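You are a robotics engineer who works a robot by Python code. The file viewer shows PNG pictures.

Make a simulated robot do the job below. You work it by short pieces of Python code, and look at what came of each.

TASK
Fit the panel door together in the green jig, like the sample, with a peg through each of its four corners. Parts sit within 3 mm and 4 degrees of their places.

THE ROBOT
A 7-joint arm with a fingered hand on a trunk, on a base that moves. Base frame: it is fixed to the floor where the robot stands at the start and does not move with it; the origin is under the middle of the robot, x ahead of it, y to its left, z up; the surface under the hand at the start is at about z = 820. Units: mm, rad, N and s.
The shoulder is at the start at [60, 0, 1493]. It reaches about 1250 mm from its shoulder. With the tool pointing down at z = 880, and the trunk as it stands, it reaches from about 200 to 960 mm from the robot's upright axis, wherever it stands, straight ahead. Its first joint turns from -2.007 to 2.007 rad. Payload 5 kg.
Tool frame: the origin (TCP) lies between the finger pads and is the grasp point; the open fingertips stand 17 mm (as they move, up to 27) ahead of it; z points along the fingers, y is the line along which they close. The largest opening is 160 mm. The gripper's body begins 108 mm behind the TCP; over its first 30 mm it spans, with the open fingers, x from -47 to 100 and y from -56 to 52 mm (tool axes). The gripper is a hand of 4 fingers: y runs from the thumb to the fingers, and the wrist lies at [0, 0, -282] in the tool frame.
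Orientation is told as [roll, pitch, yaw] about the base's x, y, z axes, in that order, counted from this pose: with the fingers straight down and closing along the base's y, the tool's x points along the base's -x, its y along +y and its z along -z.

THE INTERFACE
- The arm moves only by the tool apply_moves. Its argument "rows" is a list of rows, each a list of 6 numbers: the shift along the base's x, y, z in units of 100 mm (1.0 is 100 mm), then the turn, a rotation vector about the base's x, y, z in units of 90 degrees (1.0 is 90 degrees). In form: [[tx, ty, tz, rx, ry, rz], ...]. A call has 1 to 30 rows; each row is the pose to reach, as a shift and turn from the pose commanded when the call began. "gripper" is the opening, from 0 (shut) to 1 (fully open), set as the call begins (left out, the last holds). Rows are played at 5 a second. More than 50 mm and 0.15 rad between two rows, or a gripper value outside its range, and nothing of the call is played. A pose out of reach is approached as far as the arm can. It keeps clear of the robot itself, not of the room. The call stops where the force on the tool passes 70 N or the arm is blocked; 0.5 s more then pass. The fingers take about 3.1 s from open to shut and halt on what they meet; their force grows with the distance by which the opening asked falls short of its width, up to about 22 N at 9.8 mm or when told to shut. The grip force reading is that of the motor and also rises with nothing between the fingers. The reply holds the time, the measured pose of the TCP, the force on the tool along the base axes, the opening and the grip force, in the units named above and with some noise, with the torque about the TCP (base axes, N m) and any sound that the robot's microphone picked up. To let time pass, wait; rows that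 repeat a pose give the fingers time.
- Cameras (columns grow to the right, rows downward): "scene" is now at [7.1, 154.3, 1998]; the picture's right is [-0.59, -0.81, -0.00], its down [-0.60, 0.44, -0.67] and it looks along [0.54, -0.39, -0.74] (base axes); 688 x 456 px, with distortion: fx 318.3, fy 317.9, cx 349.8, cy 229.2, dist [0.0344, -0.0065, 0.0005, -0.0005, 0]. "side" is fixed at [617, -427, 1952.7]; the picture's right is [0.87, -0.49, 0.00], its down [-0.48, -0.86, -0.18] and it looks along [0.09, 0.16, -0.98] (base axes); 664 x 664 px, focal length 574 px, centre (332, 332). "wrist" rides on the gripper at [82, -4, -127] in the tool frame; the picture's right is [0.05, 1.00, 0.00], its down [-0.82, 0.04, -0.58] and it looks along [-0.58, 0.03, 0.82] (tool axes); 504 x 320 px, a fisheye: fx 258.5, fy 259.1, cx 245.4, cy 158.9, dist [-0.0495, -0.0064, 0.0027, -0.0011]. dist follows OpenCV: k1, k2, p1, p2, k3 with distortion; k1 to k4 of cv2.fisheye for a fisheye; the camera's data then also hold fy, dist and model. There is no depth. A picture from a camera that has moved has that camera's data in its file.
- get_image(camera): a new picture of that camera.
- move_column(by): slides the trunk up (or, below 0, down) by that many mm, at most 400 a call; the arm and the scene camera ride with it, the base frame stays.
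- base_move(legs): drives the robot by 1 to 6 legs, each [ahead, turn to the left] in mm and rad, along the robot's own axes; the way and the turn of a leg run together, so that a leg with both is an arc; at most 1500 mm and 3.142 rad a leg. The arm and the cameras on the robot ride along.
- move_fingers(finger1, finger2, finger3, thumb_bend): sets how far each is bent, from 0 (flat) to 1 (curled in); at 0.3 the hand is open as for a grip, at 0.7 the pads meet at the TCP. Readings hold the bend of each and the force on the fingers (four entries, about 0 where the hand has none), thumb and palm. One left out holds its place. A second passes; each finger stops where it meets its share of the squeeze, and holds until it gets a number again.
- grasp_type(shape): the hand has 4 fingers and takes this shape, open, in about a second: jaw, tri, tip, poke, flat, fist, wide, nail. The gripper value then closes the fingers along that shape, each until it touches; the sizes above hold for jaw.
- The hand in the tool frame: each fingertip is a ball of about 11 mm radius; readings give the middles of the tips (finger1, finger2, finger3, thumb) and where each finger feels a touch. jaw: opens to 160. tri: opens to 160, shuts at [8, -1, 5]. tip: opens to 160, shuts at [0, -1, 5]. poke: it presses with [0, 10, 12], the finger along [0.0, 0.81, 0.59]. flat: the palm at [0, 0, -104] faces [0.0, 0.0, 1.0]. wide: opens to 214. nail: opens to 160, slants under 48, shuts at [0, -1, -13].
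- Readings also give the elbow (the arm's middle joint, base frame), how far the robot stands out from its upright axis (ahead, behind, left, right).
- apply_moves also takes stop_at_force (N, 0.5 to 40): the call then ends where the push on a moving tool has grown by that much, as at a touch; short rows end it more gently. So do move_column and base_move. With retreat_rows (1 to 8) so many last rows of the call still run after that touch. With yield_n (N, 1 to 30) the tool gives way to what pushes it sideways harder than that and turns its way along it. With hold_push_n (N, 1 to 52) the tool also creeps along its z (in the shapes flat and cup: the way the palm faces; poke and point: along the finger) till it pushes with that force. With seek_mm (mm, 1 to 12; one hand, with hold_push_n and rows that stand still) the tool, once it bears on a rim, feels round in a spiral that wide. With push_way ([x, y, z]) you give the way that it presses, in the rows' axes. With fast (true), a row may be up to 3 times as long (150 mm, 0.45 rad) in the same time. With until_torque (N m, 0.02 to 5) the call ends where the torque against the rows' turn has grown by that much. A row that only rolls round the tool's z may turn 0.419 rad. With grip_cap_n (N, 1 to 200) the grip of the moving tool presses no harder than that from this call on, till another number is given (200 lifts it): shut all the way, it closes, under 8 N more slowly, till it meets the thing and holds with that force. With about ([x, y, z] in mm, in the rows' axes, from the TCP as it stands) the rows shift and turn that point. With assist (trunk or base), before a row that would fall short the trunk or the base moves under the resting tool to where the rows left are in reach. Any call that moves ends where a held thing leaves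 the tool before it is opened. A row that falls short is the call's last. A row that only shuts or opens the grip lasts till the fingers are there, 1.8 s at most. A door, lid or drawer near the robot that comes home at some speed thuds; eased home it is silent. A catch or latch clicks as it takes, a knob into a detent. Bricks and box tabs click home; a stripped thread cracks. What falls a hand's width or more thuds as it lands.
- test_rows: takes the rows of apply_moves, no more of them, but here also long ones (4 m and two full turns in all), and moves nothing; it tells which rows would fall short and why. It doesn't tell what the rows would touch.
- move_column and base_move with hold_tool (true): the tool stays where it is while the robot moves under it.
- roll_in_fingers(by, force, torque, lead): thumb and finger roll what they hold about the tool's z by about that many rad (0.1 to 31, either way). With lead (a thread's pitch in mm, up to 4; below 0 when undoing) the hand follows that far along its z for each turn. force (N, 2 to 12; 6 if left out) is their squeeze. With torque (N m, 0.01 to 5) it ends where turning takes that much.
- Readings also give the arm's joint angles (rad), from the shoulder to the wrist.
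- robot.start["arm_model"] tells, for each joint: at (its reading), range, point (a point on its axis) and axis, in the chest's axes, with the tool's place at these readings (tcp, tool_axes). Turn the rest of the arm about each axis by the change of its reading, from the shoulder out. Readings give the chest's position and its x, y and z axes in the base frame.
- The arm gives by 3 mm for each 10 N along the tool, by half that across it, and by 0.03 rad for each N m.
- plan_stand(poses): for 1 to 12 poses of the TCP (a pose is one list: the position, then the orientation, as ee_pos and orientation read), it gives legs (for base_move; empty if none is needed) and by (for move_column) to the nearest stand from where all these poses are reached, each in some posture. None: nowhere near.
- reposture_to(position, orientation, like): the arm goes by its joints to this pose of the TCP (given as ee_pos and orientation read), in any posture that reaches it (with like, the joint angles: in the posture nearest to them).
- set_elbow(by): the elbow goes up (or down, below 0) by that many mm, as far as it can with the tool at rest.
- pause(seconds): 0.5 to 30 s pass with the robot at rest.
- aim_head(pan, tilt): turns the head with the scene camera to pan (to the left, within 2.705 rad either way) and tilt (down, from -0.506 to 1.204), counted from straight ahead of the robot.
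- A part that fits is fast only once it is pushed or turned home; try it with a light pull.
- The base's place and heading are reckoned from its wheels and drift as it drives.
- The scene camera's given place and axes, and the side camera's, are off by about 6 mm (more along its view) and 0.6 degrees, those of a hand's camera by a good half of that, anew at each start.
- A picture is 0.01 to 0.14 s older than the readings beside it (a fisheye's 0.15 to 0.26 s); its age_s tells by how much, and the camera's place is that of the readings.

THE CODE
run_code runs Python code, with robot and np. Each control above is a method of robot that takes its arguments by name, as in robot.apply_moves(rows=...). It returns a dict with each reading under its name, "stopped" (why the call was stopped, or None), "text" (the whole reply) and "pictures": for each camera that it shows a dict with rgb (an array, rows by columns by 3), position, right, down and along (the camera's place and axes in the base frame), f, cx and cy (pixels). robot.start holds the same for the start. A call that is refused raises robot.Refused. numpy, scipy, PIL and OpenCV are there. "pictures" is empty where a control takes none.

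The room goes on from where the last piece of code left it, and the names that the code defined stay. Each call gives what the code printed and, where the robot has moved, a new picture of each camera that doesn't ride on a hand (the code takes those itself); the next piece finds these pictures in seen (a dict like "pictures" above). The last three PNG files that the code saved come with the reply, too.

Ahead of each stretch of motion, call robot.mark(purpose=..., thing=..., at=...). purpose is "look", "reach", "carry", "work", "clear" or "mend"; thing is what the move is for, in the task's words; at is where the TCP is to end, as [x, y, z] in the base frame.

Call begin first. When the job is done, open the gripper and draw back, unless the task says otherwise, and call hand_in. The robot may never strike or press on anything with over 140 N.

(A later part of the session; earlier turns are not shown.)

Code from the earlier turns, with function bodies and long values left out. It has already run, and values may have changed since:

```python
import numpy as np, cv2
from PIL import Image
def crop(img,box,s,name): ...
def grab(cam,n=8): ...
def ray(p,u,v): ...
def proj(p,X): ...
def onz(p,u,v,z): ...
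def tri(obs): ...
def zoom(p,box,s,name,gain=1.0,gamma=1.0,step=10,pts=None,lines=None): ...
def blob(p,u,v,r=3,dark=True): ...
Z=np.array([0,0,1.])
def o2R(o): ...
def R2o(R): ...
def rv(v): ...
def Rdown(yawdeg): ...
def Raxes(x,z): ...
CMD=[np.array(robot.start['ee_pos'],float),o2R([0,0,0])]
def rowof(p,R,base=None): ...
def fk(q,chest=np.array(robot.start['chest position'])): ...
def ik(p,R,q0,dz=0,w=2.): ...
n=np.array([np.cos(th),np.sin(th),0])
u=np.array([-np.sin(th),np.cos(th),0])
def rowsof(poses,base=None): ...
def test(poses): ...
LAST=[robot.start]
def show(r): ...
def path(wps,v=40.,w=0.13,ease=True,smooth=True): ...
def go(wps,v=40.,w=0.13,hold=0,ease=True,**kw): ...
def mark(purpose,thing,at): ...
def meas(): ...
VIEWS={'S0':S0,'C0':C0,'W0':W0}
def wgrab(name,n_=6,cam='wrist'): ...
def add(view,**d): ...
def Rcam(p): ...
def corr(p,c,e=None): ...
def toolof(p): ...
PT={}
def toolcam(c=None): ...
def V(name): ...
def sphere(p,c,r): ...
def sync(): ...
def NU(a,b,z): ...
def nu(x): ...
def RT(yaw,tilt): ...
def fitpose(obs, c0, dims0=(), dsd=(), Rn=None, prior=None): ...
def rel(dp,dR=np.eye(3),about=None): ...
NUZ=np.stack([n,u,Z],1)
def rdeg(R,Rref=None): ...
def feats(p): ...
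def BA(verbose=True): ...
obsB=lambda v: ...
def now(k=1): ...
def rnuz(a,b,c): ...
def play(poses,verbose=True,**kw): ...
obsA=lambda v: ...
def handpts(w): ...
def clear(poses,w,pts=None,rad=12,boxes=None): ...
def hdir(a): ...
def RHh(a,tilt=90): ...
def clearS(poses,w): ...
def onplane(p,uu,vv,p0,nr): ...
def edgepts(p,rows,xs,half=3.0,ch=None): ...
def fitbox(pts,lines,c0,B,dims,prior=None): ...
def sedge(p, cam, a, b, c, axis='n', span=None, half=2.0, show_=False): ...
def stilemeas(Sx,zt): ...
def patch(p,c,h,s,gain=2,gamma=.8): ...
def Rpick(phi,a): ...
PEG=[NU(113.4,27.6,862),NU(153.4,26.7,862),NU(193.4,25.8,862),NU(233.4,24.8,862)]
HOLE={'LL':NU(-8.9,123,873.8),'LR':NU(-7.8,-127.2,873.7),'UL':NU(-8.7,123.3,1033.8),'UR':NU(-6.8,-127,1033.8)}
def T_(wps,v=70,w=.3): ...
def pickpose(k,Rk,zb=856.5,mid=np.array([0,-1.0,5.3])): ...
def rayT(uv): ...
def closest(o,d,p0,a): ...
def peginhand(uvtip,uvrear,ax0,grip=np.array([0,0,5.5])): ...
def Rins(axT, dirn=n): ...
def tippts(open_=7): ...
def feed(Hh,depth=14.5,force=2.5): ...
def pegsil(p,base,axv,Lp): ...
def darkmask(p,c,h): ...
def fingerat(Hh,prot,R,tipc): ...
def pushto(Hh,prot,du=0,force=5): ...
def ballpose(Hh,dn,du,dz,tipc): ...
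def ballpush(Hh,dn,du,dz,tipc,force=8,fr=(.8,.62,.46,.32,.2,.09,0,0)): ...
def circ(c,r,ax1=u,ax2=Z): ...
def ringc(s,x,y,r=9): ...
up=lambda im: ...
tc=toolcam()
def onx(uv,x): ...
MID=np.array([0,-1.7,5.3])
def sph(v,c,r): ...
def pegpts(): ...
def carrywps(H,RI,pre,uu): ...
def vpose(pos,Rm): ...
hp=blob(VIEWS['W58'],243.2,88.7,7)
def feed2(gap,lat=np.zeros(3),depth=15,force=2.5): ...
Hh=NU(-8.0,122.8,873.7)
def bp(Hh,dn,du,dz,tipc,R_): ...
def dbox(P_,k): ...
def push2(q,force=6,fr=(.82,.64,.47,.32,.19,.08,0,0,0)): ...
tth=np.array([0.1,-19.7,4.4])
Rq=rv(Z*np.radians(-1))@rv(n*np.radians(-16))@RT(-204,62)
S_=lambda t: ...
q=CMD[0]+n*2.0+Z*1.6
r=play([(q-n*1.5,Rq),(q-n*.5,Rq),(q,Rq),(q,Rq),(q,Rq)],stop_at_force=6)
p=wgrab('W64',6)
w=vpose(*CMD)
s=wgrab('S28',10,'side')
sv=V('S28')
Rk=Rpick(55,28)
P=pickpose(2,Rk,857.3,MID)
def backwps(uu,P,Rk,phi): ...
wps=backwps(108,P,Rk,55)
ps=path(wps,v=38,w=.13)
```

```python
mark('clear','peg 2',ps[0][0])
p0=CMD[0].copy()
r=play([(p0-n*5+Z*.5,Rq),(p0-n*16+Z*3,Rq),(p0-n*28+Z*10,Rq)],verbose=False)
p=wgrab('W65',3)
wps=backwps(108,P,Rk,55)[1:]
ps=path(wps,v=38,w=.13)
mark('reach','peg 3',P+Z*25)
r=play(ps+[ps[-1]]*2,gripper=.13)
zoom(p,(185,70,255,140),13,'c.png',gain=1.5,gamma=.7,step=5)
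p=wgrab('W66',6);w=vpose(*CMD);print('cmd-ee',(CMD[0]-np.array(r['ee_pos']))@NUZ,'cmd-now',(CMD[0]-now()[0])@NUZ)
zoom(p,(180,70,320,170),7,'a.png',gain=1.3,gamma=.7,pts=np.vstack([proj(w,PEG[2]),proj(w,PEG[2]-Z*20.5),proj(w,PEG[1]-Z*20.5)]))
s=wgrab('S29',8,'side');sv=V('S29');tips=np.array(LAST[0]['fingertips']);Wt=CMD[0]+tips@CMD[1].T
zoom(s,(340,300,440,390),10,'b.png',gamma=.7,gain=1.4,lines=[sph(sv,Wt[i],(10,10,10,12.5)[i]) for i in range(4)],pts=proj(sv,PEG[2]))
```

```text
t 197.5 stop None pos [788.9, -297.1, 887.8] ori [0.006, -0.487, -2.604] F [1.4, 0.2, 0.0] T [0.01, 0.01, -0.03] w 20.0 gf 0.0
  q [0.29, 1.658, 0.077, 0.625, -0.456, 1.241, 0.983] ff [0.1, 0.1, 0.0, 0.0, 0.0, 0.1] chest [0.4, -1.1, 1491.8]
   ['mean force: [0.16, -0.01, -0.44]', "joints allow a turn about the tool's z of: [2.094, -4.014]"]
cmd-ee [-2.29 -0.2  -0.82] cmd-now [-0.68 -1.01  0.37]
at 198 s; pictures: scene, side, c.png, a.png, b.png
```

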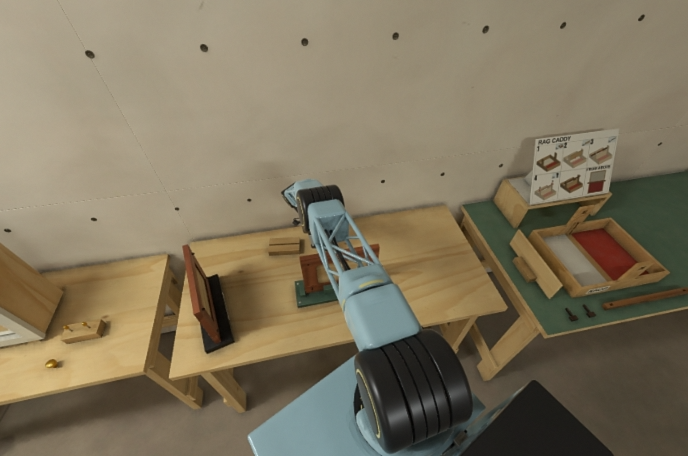

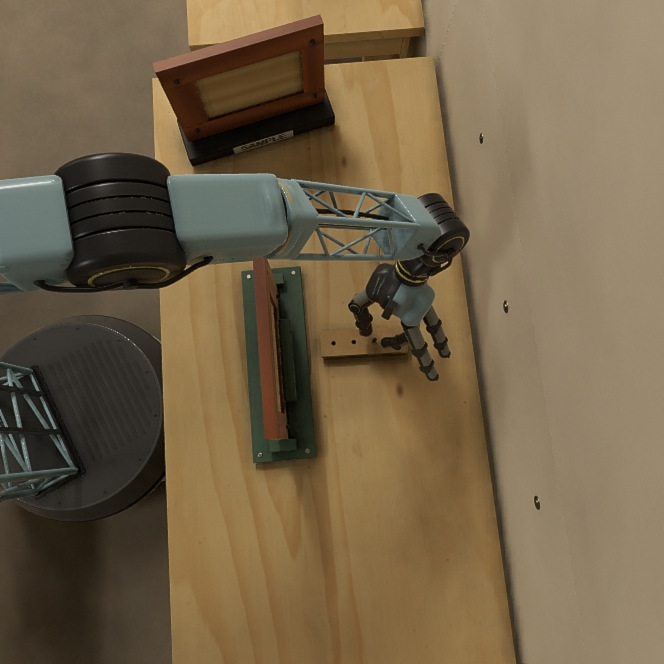

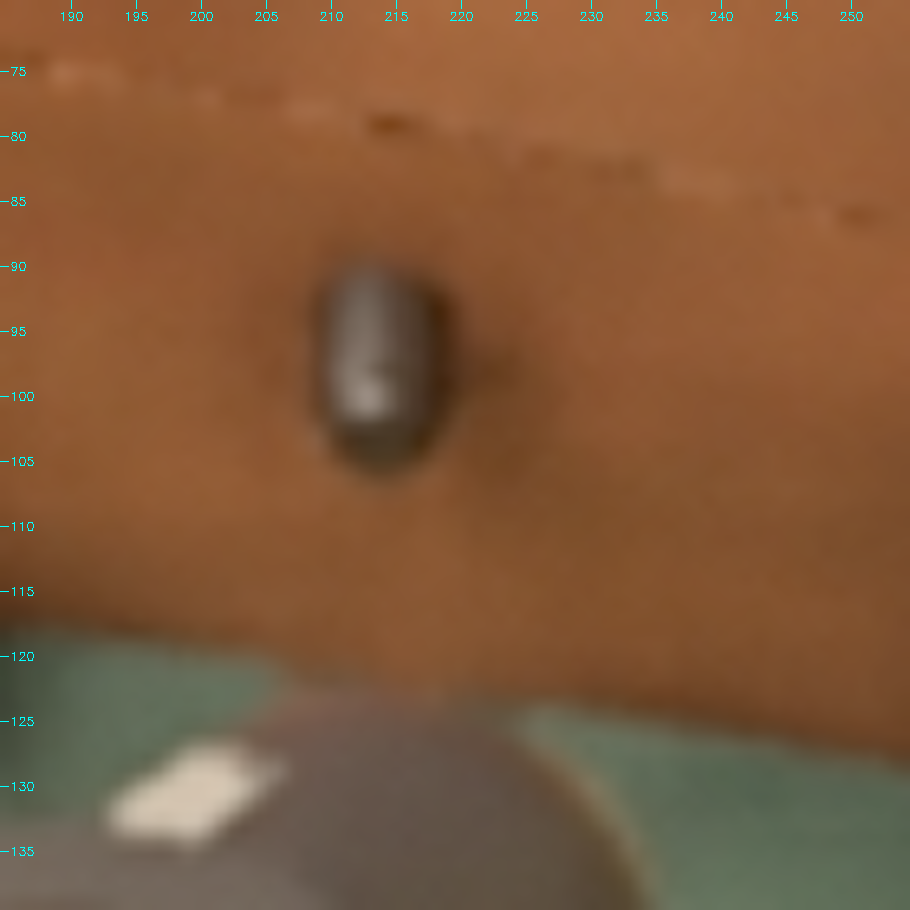

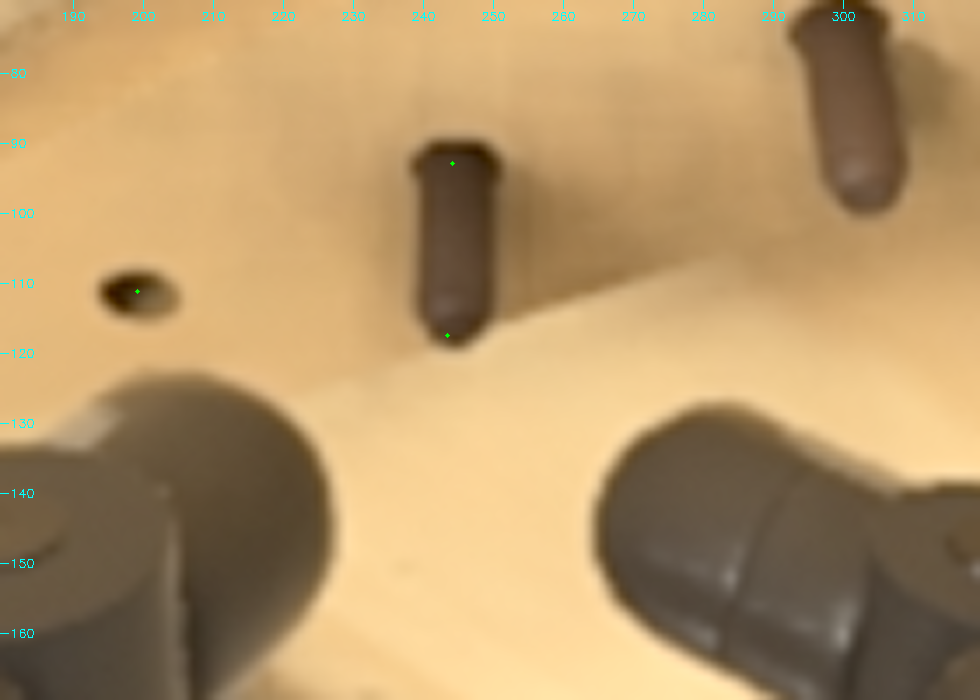

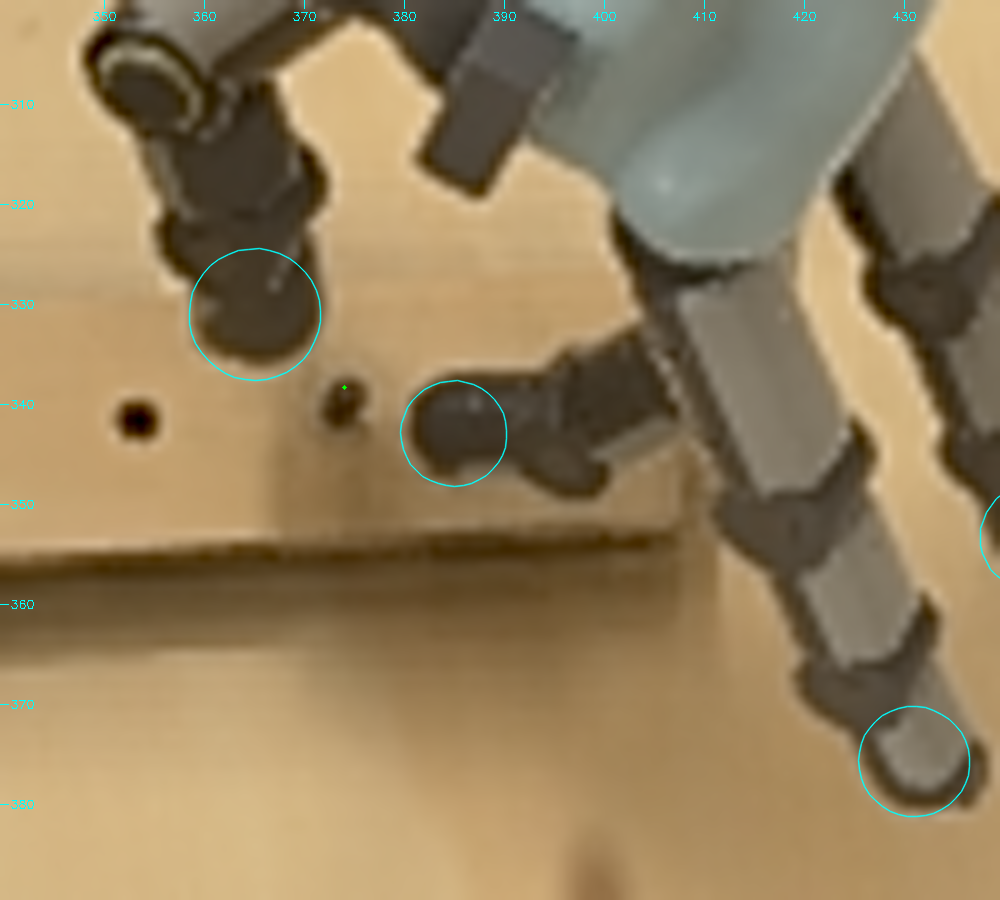

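```python
q=P-n*1.0-u*1.4-Z*.2
mark('reach','peg 3',q)
r=play([(q+Z*d,Rk) for d in (21,14,8,4,1.5,0,0,0)],stop_at_force=2.5)
p=wgrab('W67',6);w=vpose(*CMD);print('cmd-ee',(CMD[0]-np.array(r['ee_pos']))@NUZ,'cmd-now',(CMD[0]-now()[0])@NUZ)
zoom(p,(200,100,290,180),11,'a.png',gain=1.3,gamma=.7,pts=np.vstack([proj(tc,MID)]))
s=wgrab('S30',8,'side');sv=V('S30');tips=np.array(LAST[0]['fingertips']);Wt=CMD[0]+tips@CMD[1].T
zoom(s,(350,315,410,365),16,'b.png',gamma=.7,gain=1.4,lines=[sph(sv,Wt[i],(10,10,10,12.5)[i]) for i in range(4)],pts=proj(sv,PEG[2]))
```

```text
t 199.4 stop None pos [786.4, -297.6, 862.6] ori [0.004, -0.486, -2.604] F [0.5, -0.5, 1.8] T [0.01, 0.06, -0.01] w 20.0 gf 0.0
  q [0.288, 1.724, 0.075, 0.538, -0.45, 1.258, 0.969] ff [0.1, 0.0, 0.0, 0.1, 0.7, 0.1] chest [0.3, -1.1, 1491.9]
   ['mean force: [-0.46, -0.37, 0.76]', 'touch: [-, -, -, [8.2, -26.1, 18.6]]', "joints allow a turn about the tool's z of: [2.094, -4.014]"]
cmd-ee [-1.21 -0.13 -0.82] cmd-now [ 0.16 -0.94  0.01]
at 199 s; pictures: scene, side, a.png, b.png
```

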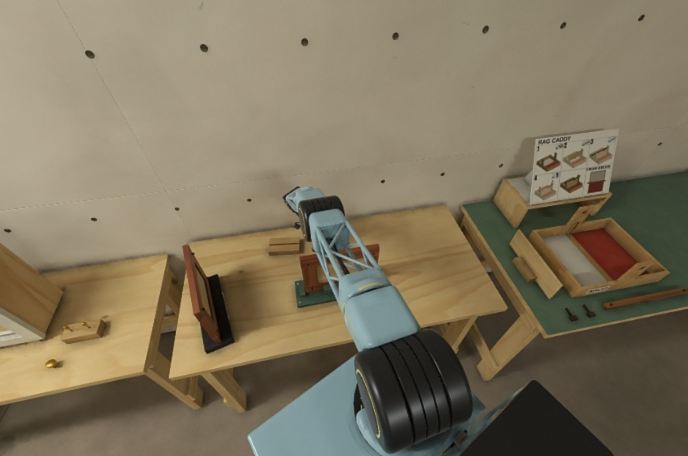

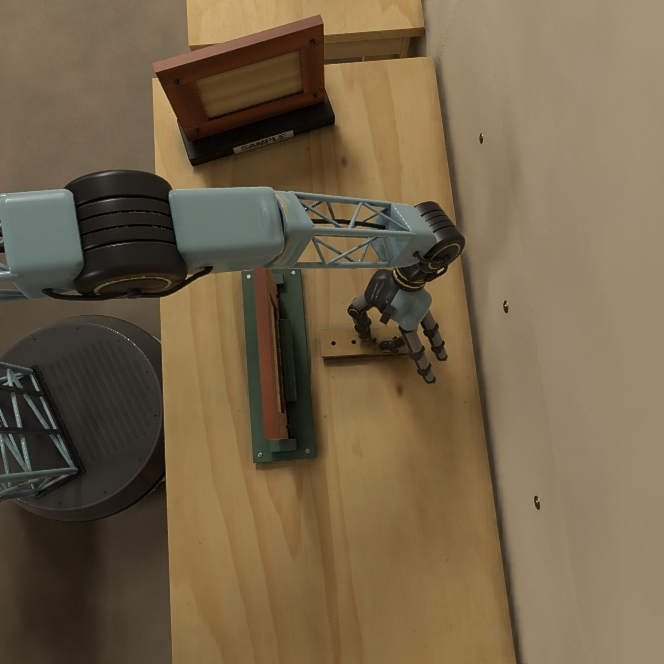

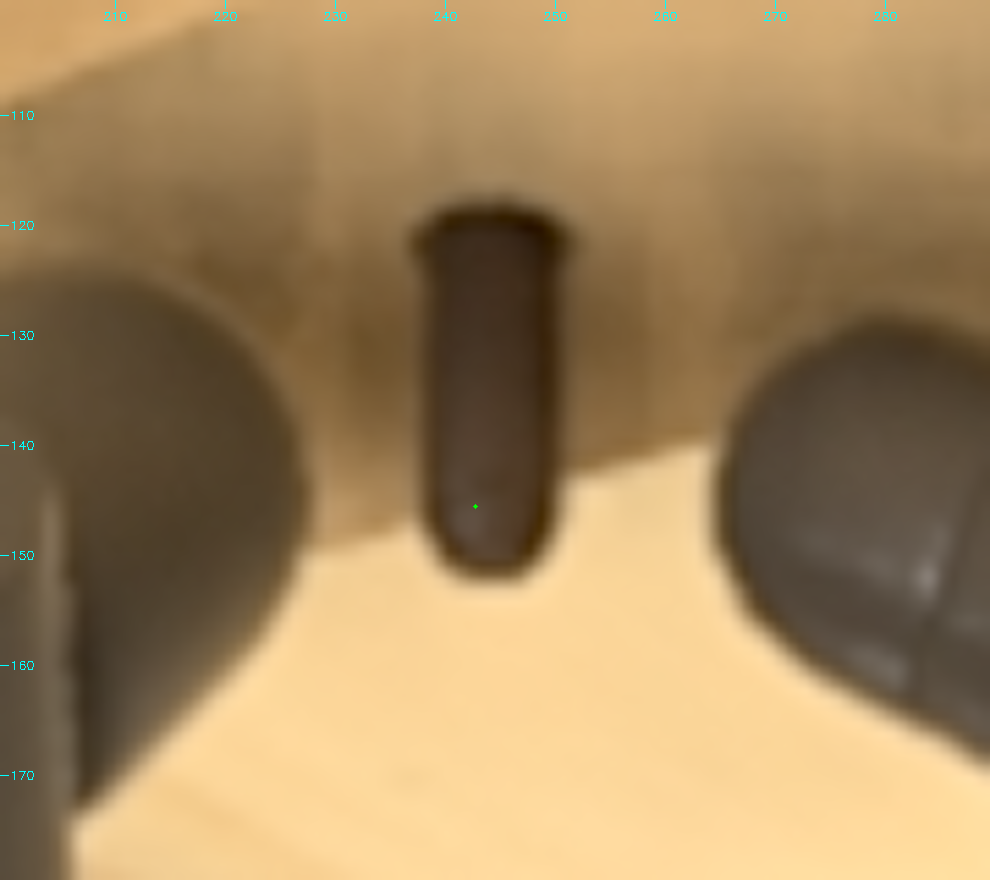

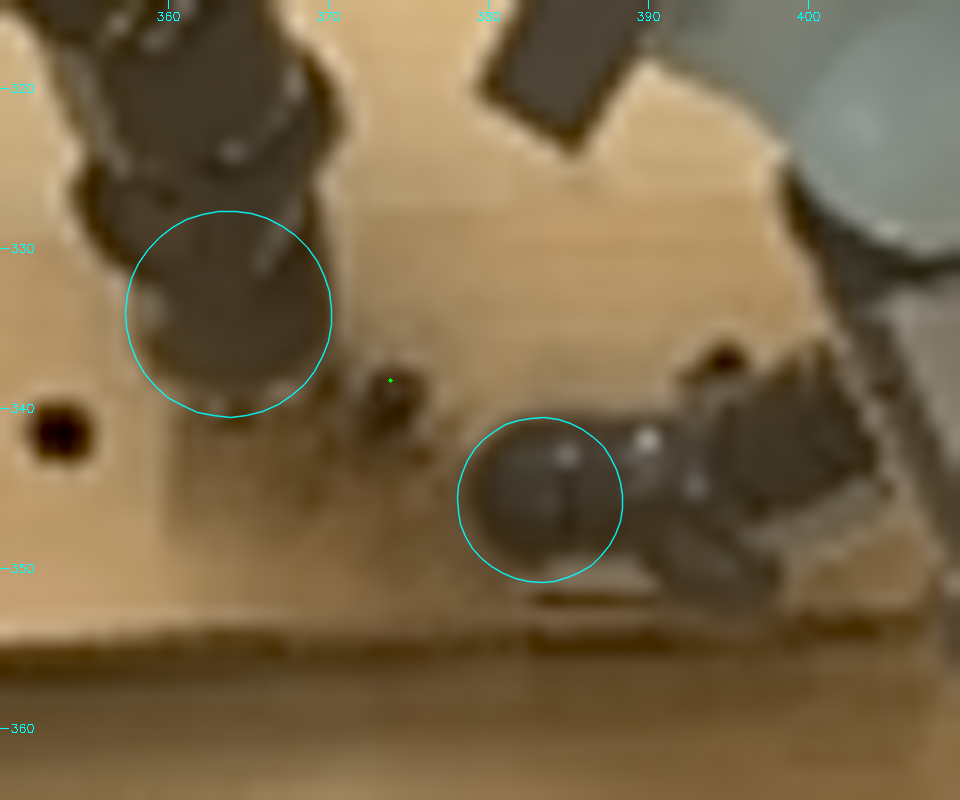

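```python
def pinchlift(name):
    Rk_=CMD[1];q=CMD[0]+Z*.3
    r=play([(q,Rk_)]*4,gripper=.012,grip_cap_n=10)
    ff=r['finger forces']
    if min(ff[1],ff[4])<2.5: print('weak pinch');return None
    mark('carry',name,CMD[0]+Z*33)
    r=robot.move_fingers(finger1=0,finger3=0);LAST[0]=r
    ax0=Rk_.T@-Z
    r=play([(q+Z*d,Rk_) for d in (3,8,15,23,30,33,33)])
    return ax0
ax0=pinchlift('peg 3')
p=wgrab('W68',6)
zoom(p,(200,85,290,175),11,'a.png',gain=1.3,gamma=.7,step=5)
```

```text
t 201.5 stop None pos [786.4, -297.6, 862.4] ori [0.006, -0.486, -2.604] F [-0.9, -0.3, 0.6] T [-0.01, -0.02, 0.0] w 4.5 gf 4.8
  q [0.288, 1.724, 0.075, 0.538, -0.45, 1.257, 0.969] ff [0.0, 3.7, 0.0, 0.0, 3.7, 0.0] chest [0.3, -1.1, 1491.8]
   ['mean force: [0.01, 0.18, 0.47]', 'touch: [-, [0.3, 2.8, 5.0], -, [0.6, -5.3, 4.8]]', "joints allow a turn about the tool's z of: [2.094, -4.014]"]
t 204.1 stop None pos [784.9, -298.7, 896.7] ori [0.006, -0.486, -2.604] F [-0.1, 1.0, 0.5] T [0.04, 0.02, 0.01] w 122.8 gf 3.9
  q [0.291, 1.625, 0.066, 0.679, -0.447, 1.218, 0.986] ff [0.1, 3.7, 0.0, 0.0, 3.8, 0.0] chest [0.3, -1.0, 1491.8]
   ['touch: [-, [-0.2, 3.5, 5.8], -, [0.4, -4.3, 4.8]]', "joints allow a turn about the tool's z of: [2.269, -4.189]"]
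at 204 s; pictures: scene, side, a.png
```

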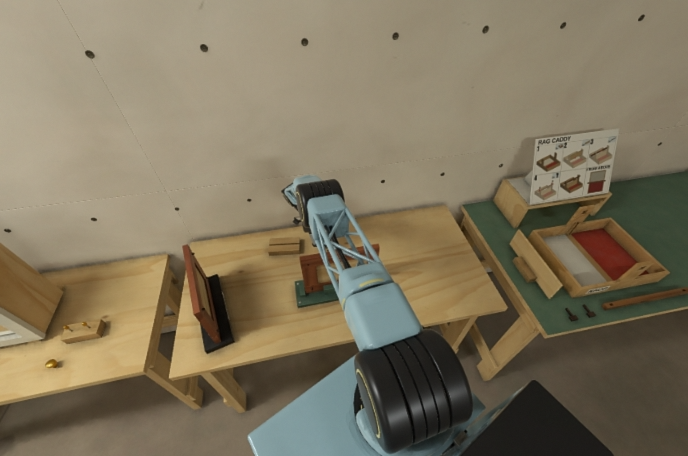

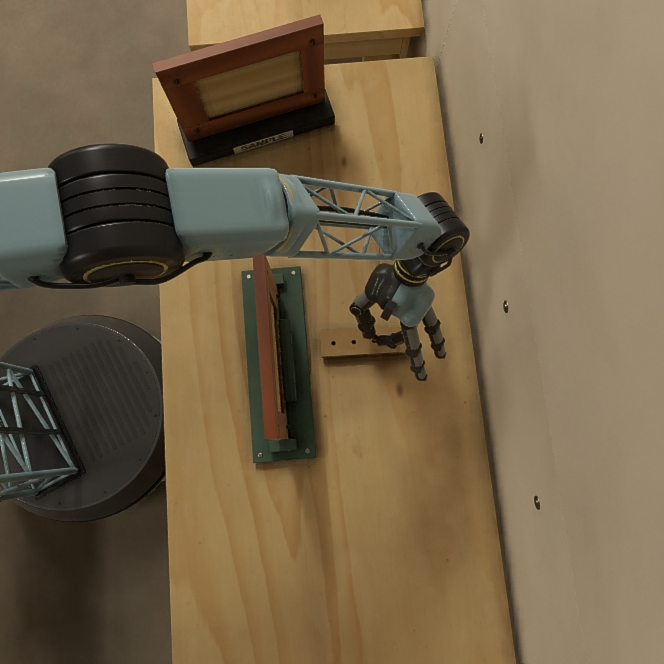

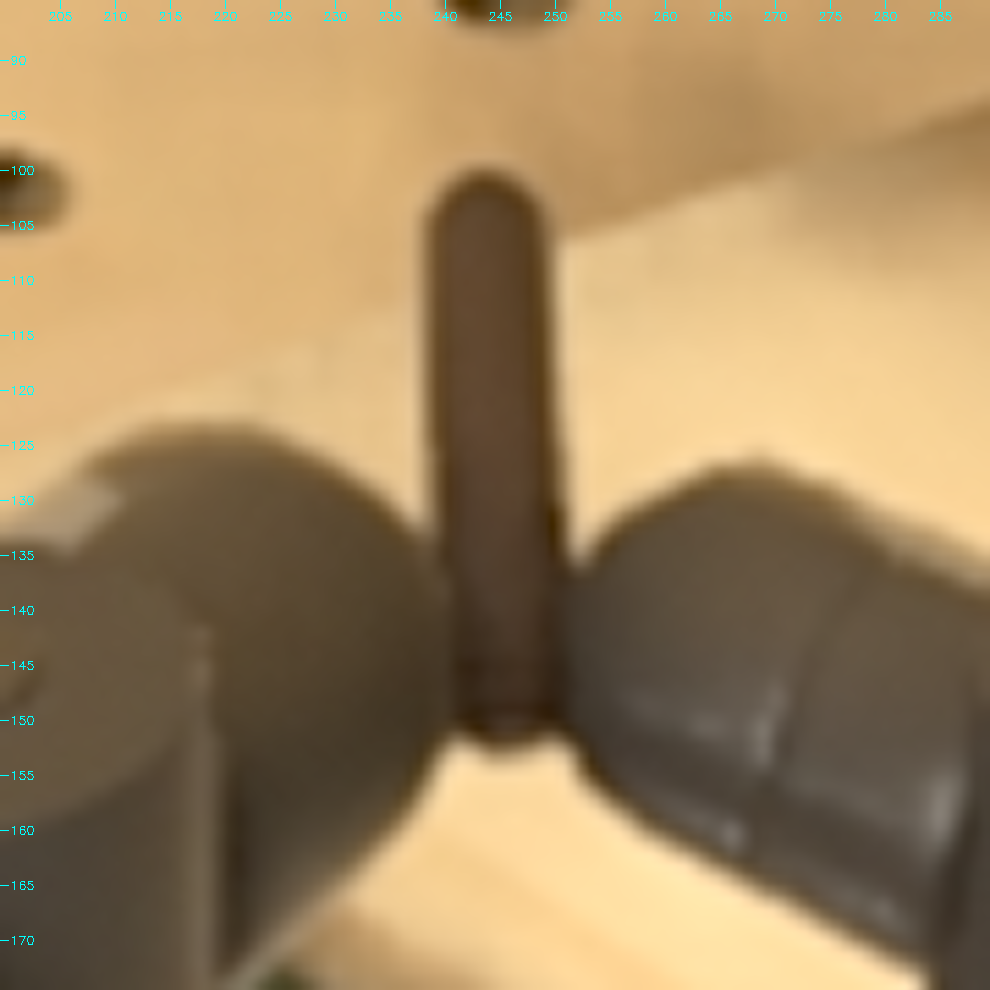

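```python
tipT,rearT,axT=peginhand((243.7,101.8),(245.3,151.0),ax0)
RI=Rins(axT);H=HOLE['UL'].copy()
pre=H-n*12-RI@tipT;print(nu(pre))
wps=[(CMD[0]+Z*40-n*5,CMD[1]),(NU(150,38,1040),Rpick(42,22)),(NU(80,62,1135),Rpick(18,5)),(NU(-58,103,1142),RT(-204,28)),(NU(-94,119,1092),RT(-204,52)),(pre-n*16+Z*10,RI),(pre,RI)]
ps=path(wps,v=36,w=.12)
ps=ps[:-1]+[(pre-n*2+Z*1,RI),(pre,RI),(pre,RI),(pre,RI)];print(len(ps))
clear(ps,7,tippts(7),13);clear(ps[:-5],7,pegpts(),4)
t_=test(ps)
```

```text
tip [15.41 -1.8  34.56] rear [-1.75 -0.11  2.22] len 36.7 axis [0.468, -0.046, 0.882]
[ -58.49  123.24 1036.38]
24
{'door': (31.9, 21), 'plate': (123.2, 0), 'table': (72.5, 0), 'sideblk': (138.5, 0), 'endL': (166.1, 0), 'endR': (217.0, 23), 'pegblk': (52.2, 0)}
{'door': (33.8, 18), 'plate': (128.6, 0), 'table': (50.7, 0), 'sideblk': (149.9, 1), 'endL': (200.7, 1), 'endR': (234.9, 0), 'pegblk': (28.7, 0)}
every row is in reach
at 204 s; pictures: scene, side
```

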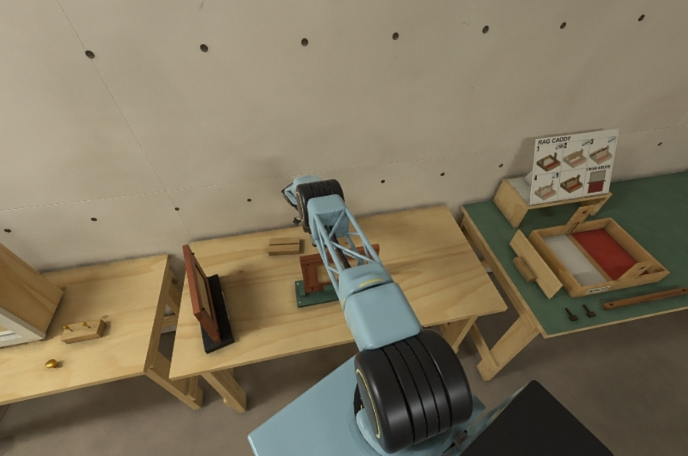

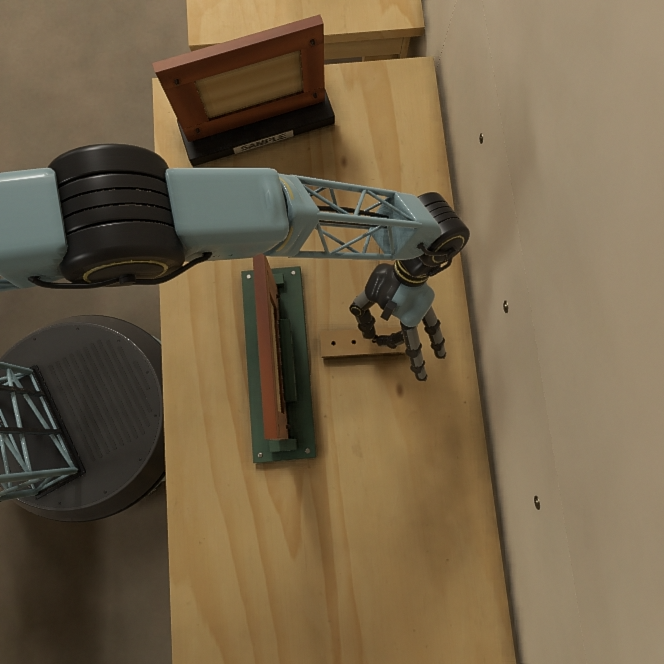

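```python
mark('carry','peg 3',pre)
r=play(ps)
p=wgrab('W69',6);w=vpose(*CMD);print('cmd-ee',(CMD[0]-np.array(r['ee_pos']))@NUZ,'cmd-now',(CMD[0]-now()[0])@NUZ)
zoom(p,(195,25,295,165),7,'a.png',gain=1.3,gamma=.7,step=10,pts=np.vstack([proj(w,H),proj(tc,tipT),proj(tc,rearT)]))
s=wgrab('S31',8,'side');sv=V('S31')
zoom(s,(205,235,295,305),11,'b.png',gamma=.7,gain=1.4,pts=np.vstack([proj(sv,H),proj(sv,CMD[0]+CMD[1]@tipT),proj(sv,CMD[0]+CMD[1]@rearT)]))
Image.fromarray(cv2.resize(p['rgb'],None,fx=2,fy=2,interpolation=cv2.INTER_CUBIC)).save('c.png')
```

```text
t 209.0 stop None pos [593.3, -103.2, 1037.1] ori [-0.008, 1.087, 2.665] F [0.3, 0.3, -0.4] T [-0.02, 0.0, 0.01] w 122.7 gf 3.8
  q [-0.091, 1.269, -0.051, 2.361, 0.45, -1.496, 1.859] ff [0.0, 3.5, 0.1, 0.1, 3.7, 0.1] chest [-0.6, 0.6, 1487.4]
   ['mean force: [0.32, -0.04, -0.13]', 'touch: [-, [-0.2, 3.5, 6.2], -, [0.0, -4.4, 5.5]]', "joints allow a turn about the tool's z of: [2.618, -2.967]"]
cmd-ee [ 0.93 -1.14 -0.72] cmd-now [ 1.53 -1.15  0.05]
at 209 s; pictures: scene, side, a.png, b.png, c.png
```

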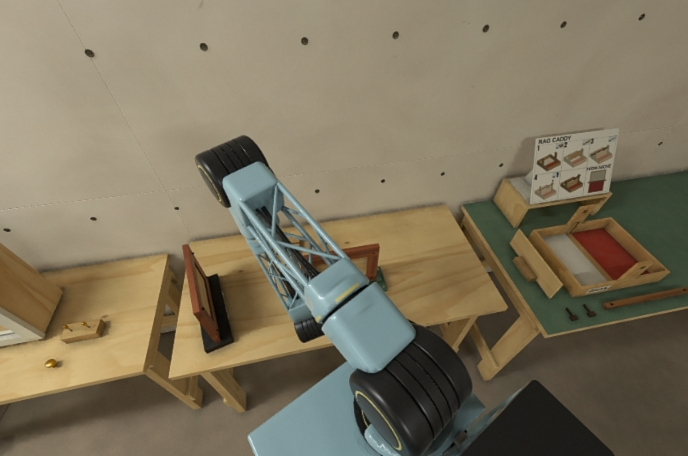

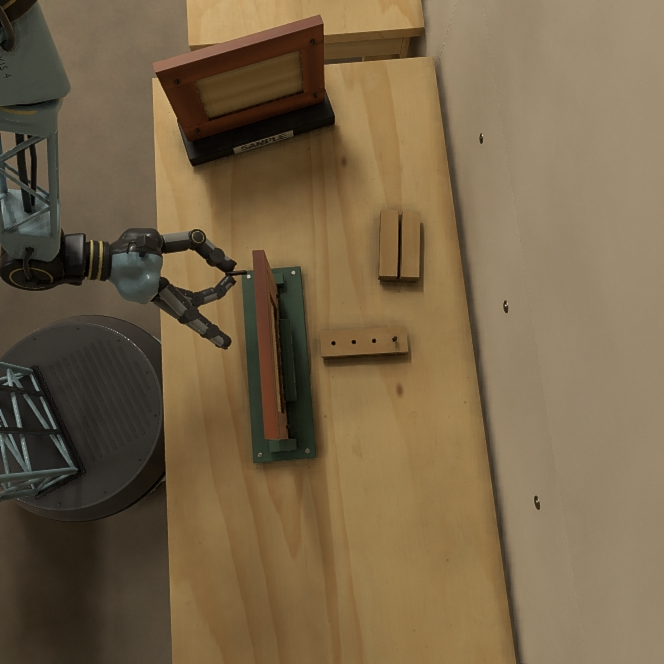

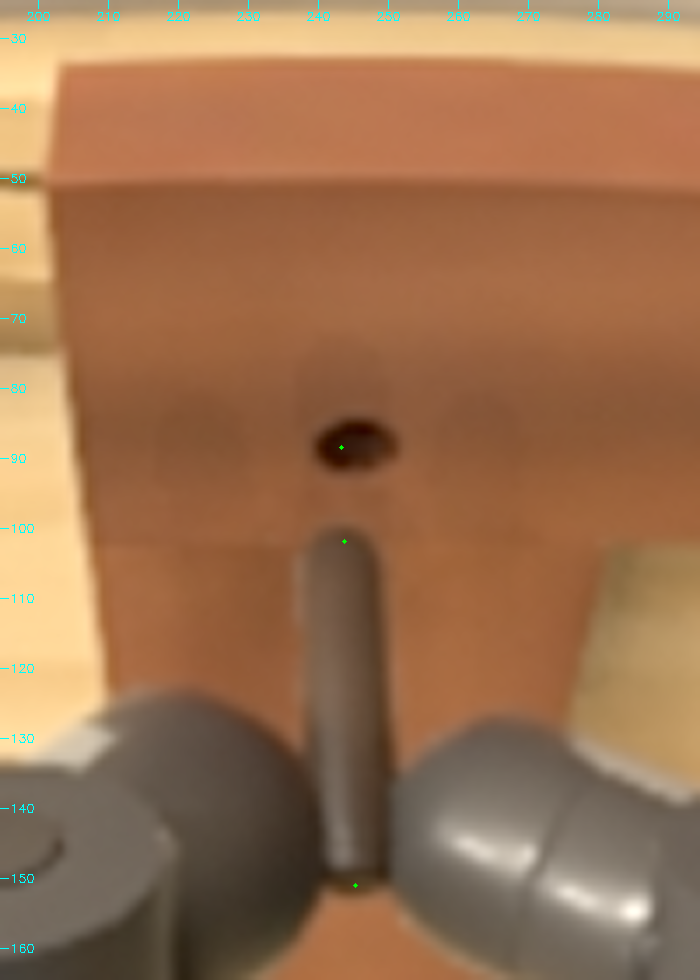

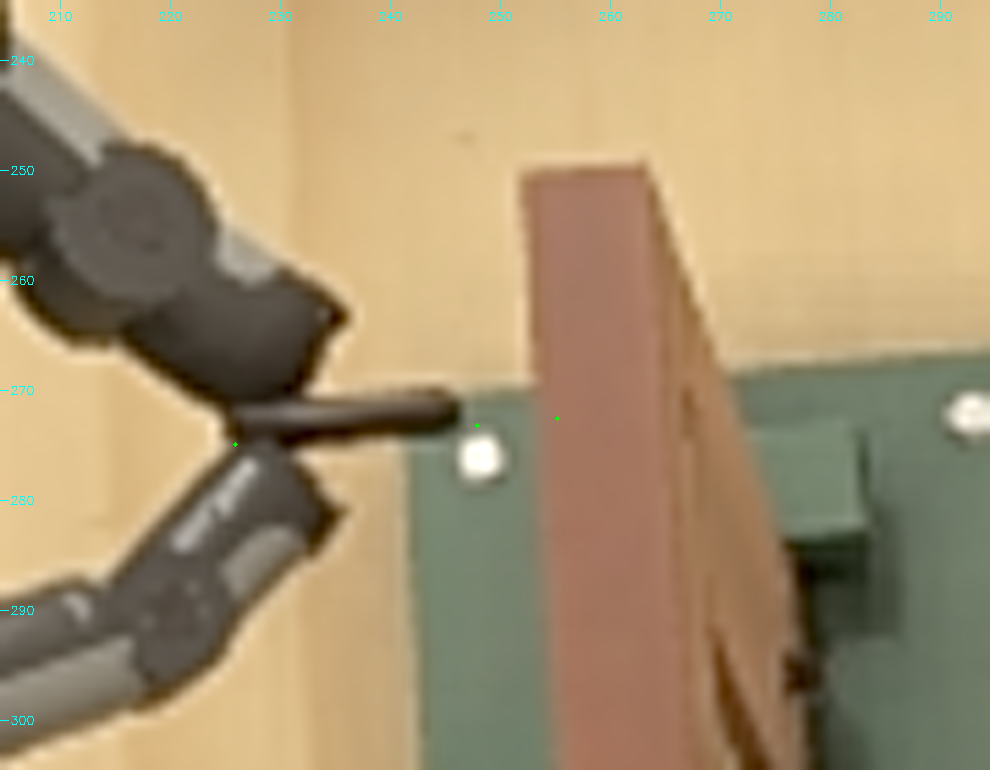

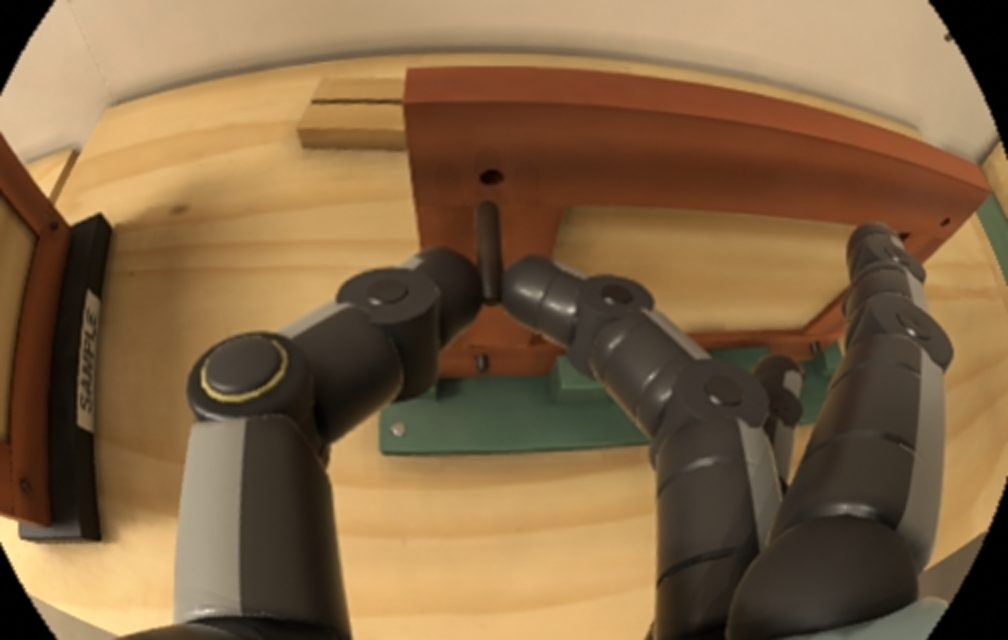

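```python
p=VIEWS['W69'];w=vpose(*CMD);sv=V('S31')
sc=blob(p,199.3,215,5,False);print(sc,'screw',nu(onz(w,*sc,839.5)),nu(PT['s1']))
hp=blob(p,245.4,88.1,7.5);print(hp)
print('side: top front edge',nu(onz(sv,253.4,272,1069)),'back edge',nu(onz(sv,264.8,272,1069)),'tip',nu(onz(sv,246.4,271.7,1034)),'rear',nu(onz(sv,224.9,273,1034)))
print('wrist: top front edge',nu(onz(w,245,50.2,1069)),'back',nu(onz(w,245,32.9,1069)))
for fn in (-10,-8.7,-7.5,-6):
    F_=NU(fn,0,0);print(fn,'top',nu(onplane(w,245,50.2,F_,n))[2],'hole',nu(onplane(w,*hp,F_,n)),'joint',nu(onplane(w,225,102.4,F_,n))[2],nu(onplane(w,265,102.6,F_,n))[2])
zoom(p,(180,160,300,235),8,'a.png',gain=1.3,gamma=.7,step=10,pts=np.vstack([proj(w,PT['s1']),proj(w,NU(-8,122.8,873.7)),proj(w,NU(-16,122.8,873.7))]))
```

```text
(198.19, 214.77) screw [-46.55 176.57 839.5 ] [-45.16 177.68 838.84]
Traceback (most recent call last):
  File "code121", line 3, in <module>
    hp=blob(p,245.4,88.1,7.5);print(hp)
  File "code4", line 8, in blob
    sub=g[yy,xx]; d=np.hypot(xx-u,yy-v)
        ~^^^^^^^
IndexError: arrays used as indices must be of integer (or boolean) type
at 209 s; pictures: none, as the robot has not moved
```

```python
hp=blob(p,245.4,88.1,8);print(hp)
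print('side: top front edge',nu(onz(sv,253.4,272,1069)),'back edge',nu(onz(sv,264.8,272,1069)),'tip',nu(onz(sv,246.4,271.7,1034)),'rear',nu(onz(sv,224.9,273,1034)))
print('wrist: top front edge',nu(onz(w,245,50.2,1069)),'back',nu(onz(w,245,32.9,1069)))
for fn in (-10,-8.7,-7.5,-6):
    F_=NU(fn,0,0);print(fn,'top',nu(onplane(w,245,50.2,F_,n))[2],'hole',nu(onplane(w,*hp,F_,n)),'joint',nu(onplane(w,225,102.4,F_,n))[2],nu(onplane(w,265,102.6,F_,n))[2])
zoom(p,(180,160,300,235),8,'a.png',gain=1.3,gamma=.7,step=10,pts=np.vstack([proj(w,PT['s1']),proj(w,NU(-8,122.8,873.7)),proj(w,NU(-16,122.8,873.7))]))
print(nu(CMD[0]+CMD[1]@tipT),nu(CMD[0]+CMD[1]@rearT))
print('screw side',nu(onz(sv,*blob(VIEWS['S31'],248.2,276,4,False),839.5)),nu(onz(sv,*blob(VIEWS['S31'],292.8,272.2,4,False),839.5)))
```

```text
(244.89, 88.01)
side: top front edge [  -7.52  113.65 1069.  ] back edge [  10.66  112.14 1069.  ] tip [ -23.1   125.95 1034.  ] rear [ -58.84  126.67 1034.  ]
wrist: top front edge [  -9.49  123.53 1069.  ] back [   8.8   123.02 1069.  ]
-10 top 1069.4139120739783 hole [ -10.    122.29 1035.64] joint 1020.0093362823555 1019.9094276285288
-8.7 top 1068.3491843183583 hole [  -8.7   122.2  1034.21] joint 1018.4011955178969 1018.3001879443583
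-7.5 top 1067.3663586977857 hole [  -7.5   122.12 1032.88] joint 1016.9167578891658 1016.814735928201
-6 top 1066.1378266720703 hole [  -6.    122.01 1031.22] joint 1015.0612108532519 1014.9579209080043
[ -20.7  123.3 1033.8] [ -57.35  123.3  1033.8 ]
screw side [-44.82 177.01 839.5 ] [ 45.34 177.81 839.5 ]
at 209 s; pictures: a.png
```

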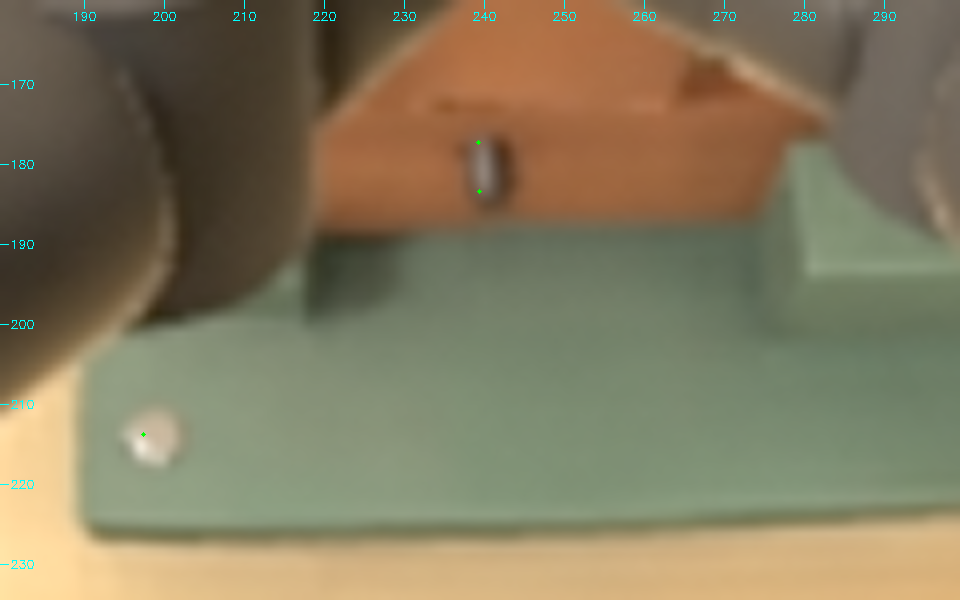

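```python
mark('work','peg 3',CMD[0]+n*29.5)
r=feed2(14.6,-u*1.6-Z*1.9,depth=14.5,force=2.0)
p=wgrab('W70',6);w=vpose(*CMD)
zoom(p,(195,55,295,165),9,'a.png',gain=1.3,gamma=.7,step=10,pts=np.vstack([proj(tc,rearT)]))
s=wgrab('S32',8,'side');sv=V('S32')
zoom(s,(205,235,295,305),11,'b.png',gamma=.7,gain=1.4,pts=np.vstack([proj(sv,H),proj(sv,CMD[0]+CMD[1]@tipT),proj(sv,CMD[0]+CMD[1]@rearT)]))
```

```text
t 211.6 stop None pos [620.2, -118.0, 1036.0] ori [-0.007, 1.084, 2.666] F [-0.3, -0.4, -0.5] T [0.03, 0.01, 0.0] w 122.7 gf 3.0
  q [-0.07, 1.251, -0.07, 2.316, 0.421, -1.436, 1.836] ff [0.0, 3.6, 0.0, 0.0, 3.5, 0.0] chest [-0.4, 0.4, 1487.4]
   ['mean force: [-0.1, 0.35, -0.03]', 'touch: [-, [-0.3, 3.1, 6.2], -, [-0.2, -4.6, 3.8]]', "joints allow a turn about the tool's z of: [2.618, -2.967]"]
fed 14.499999999999963
at 212 s; pictures: scene, side, a.png, b.png
```

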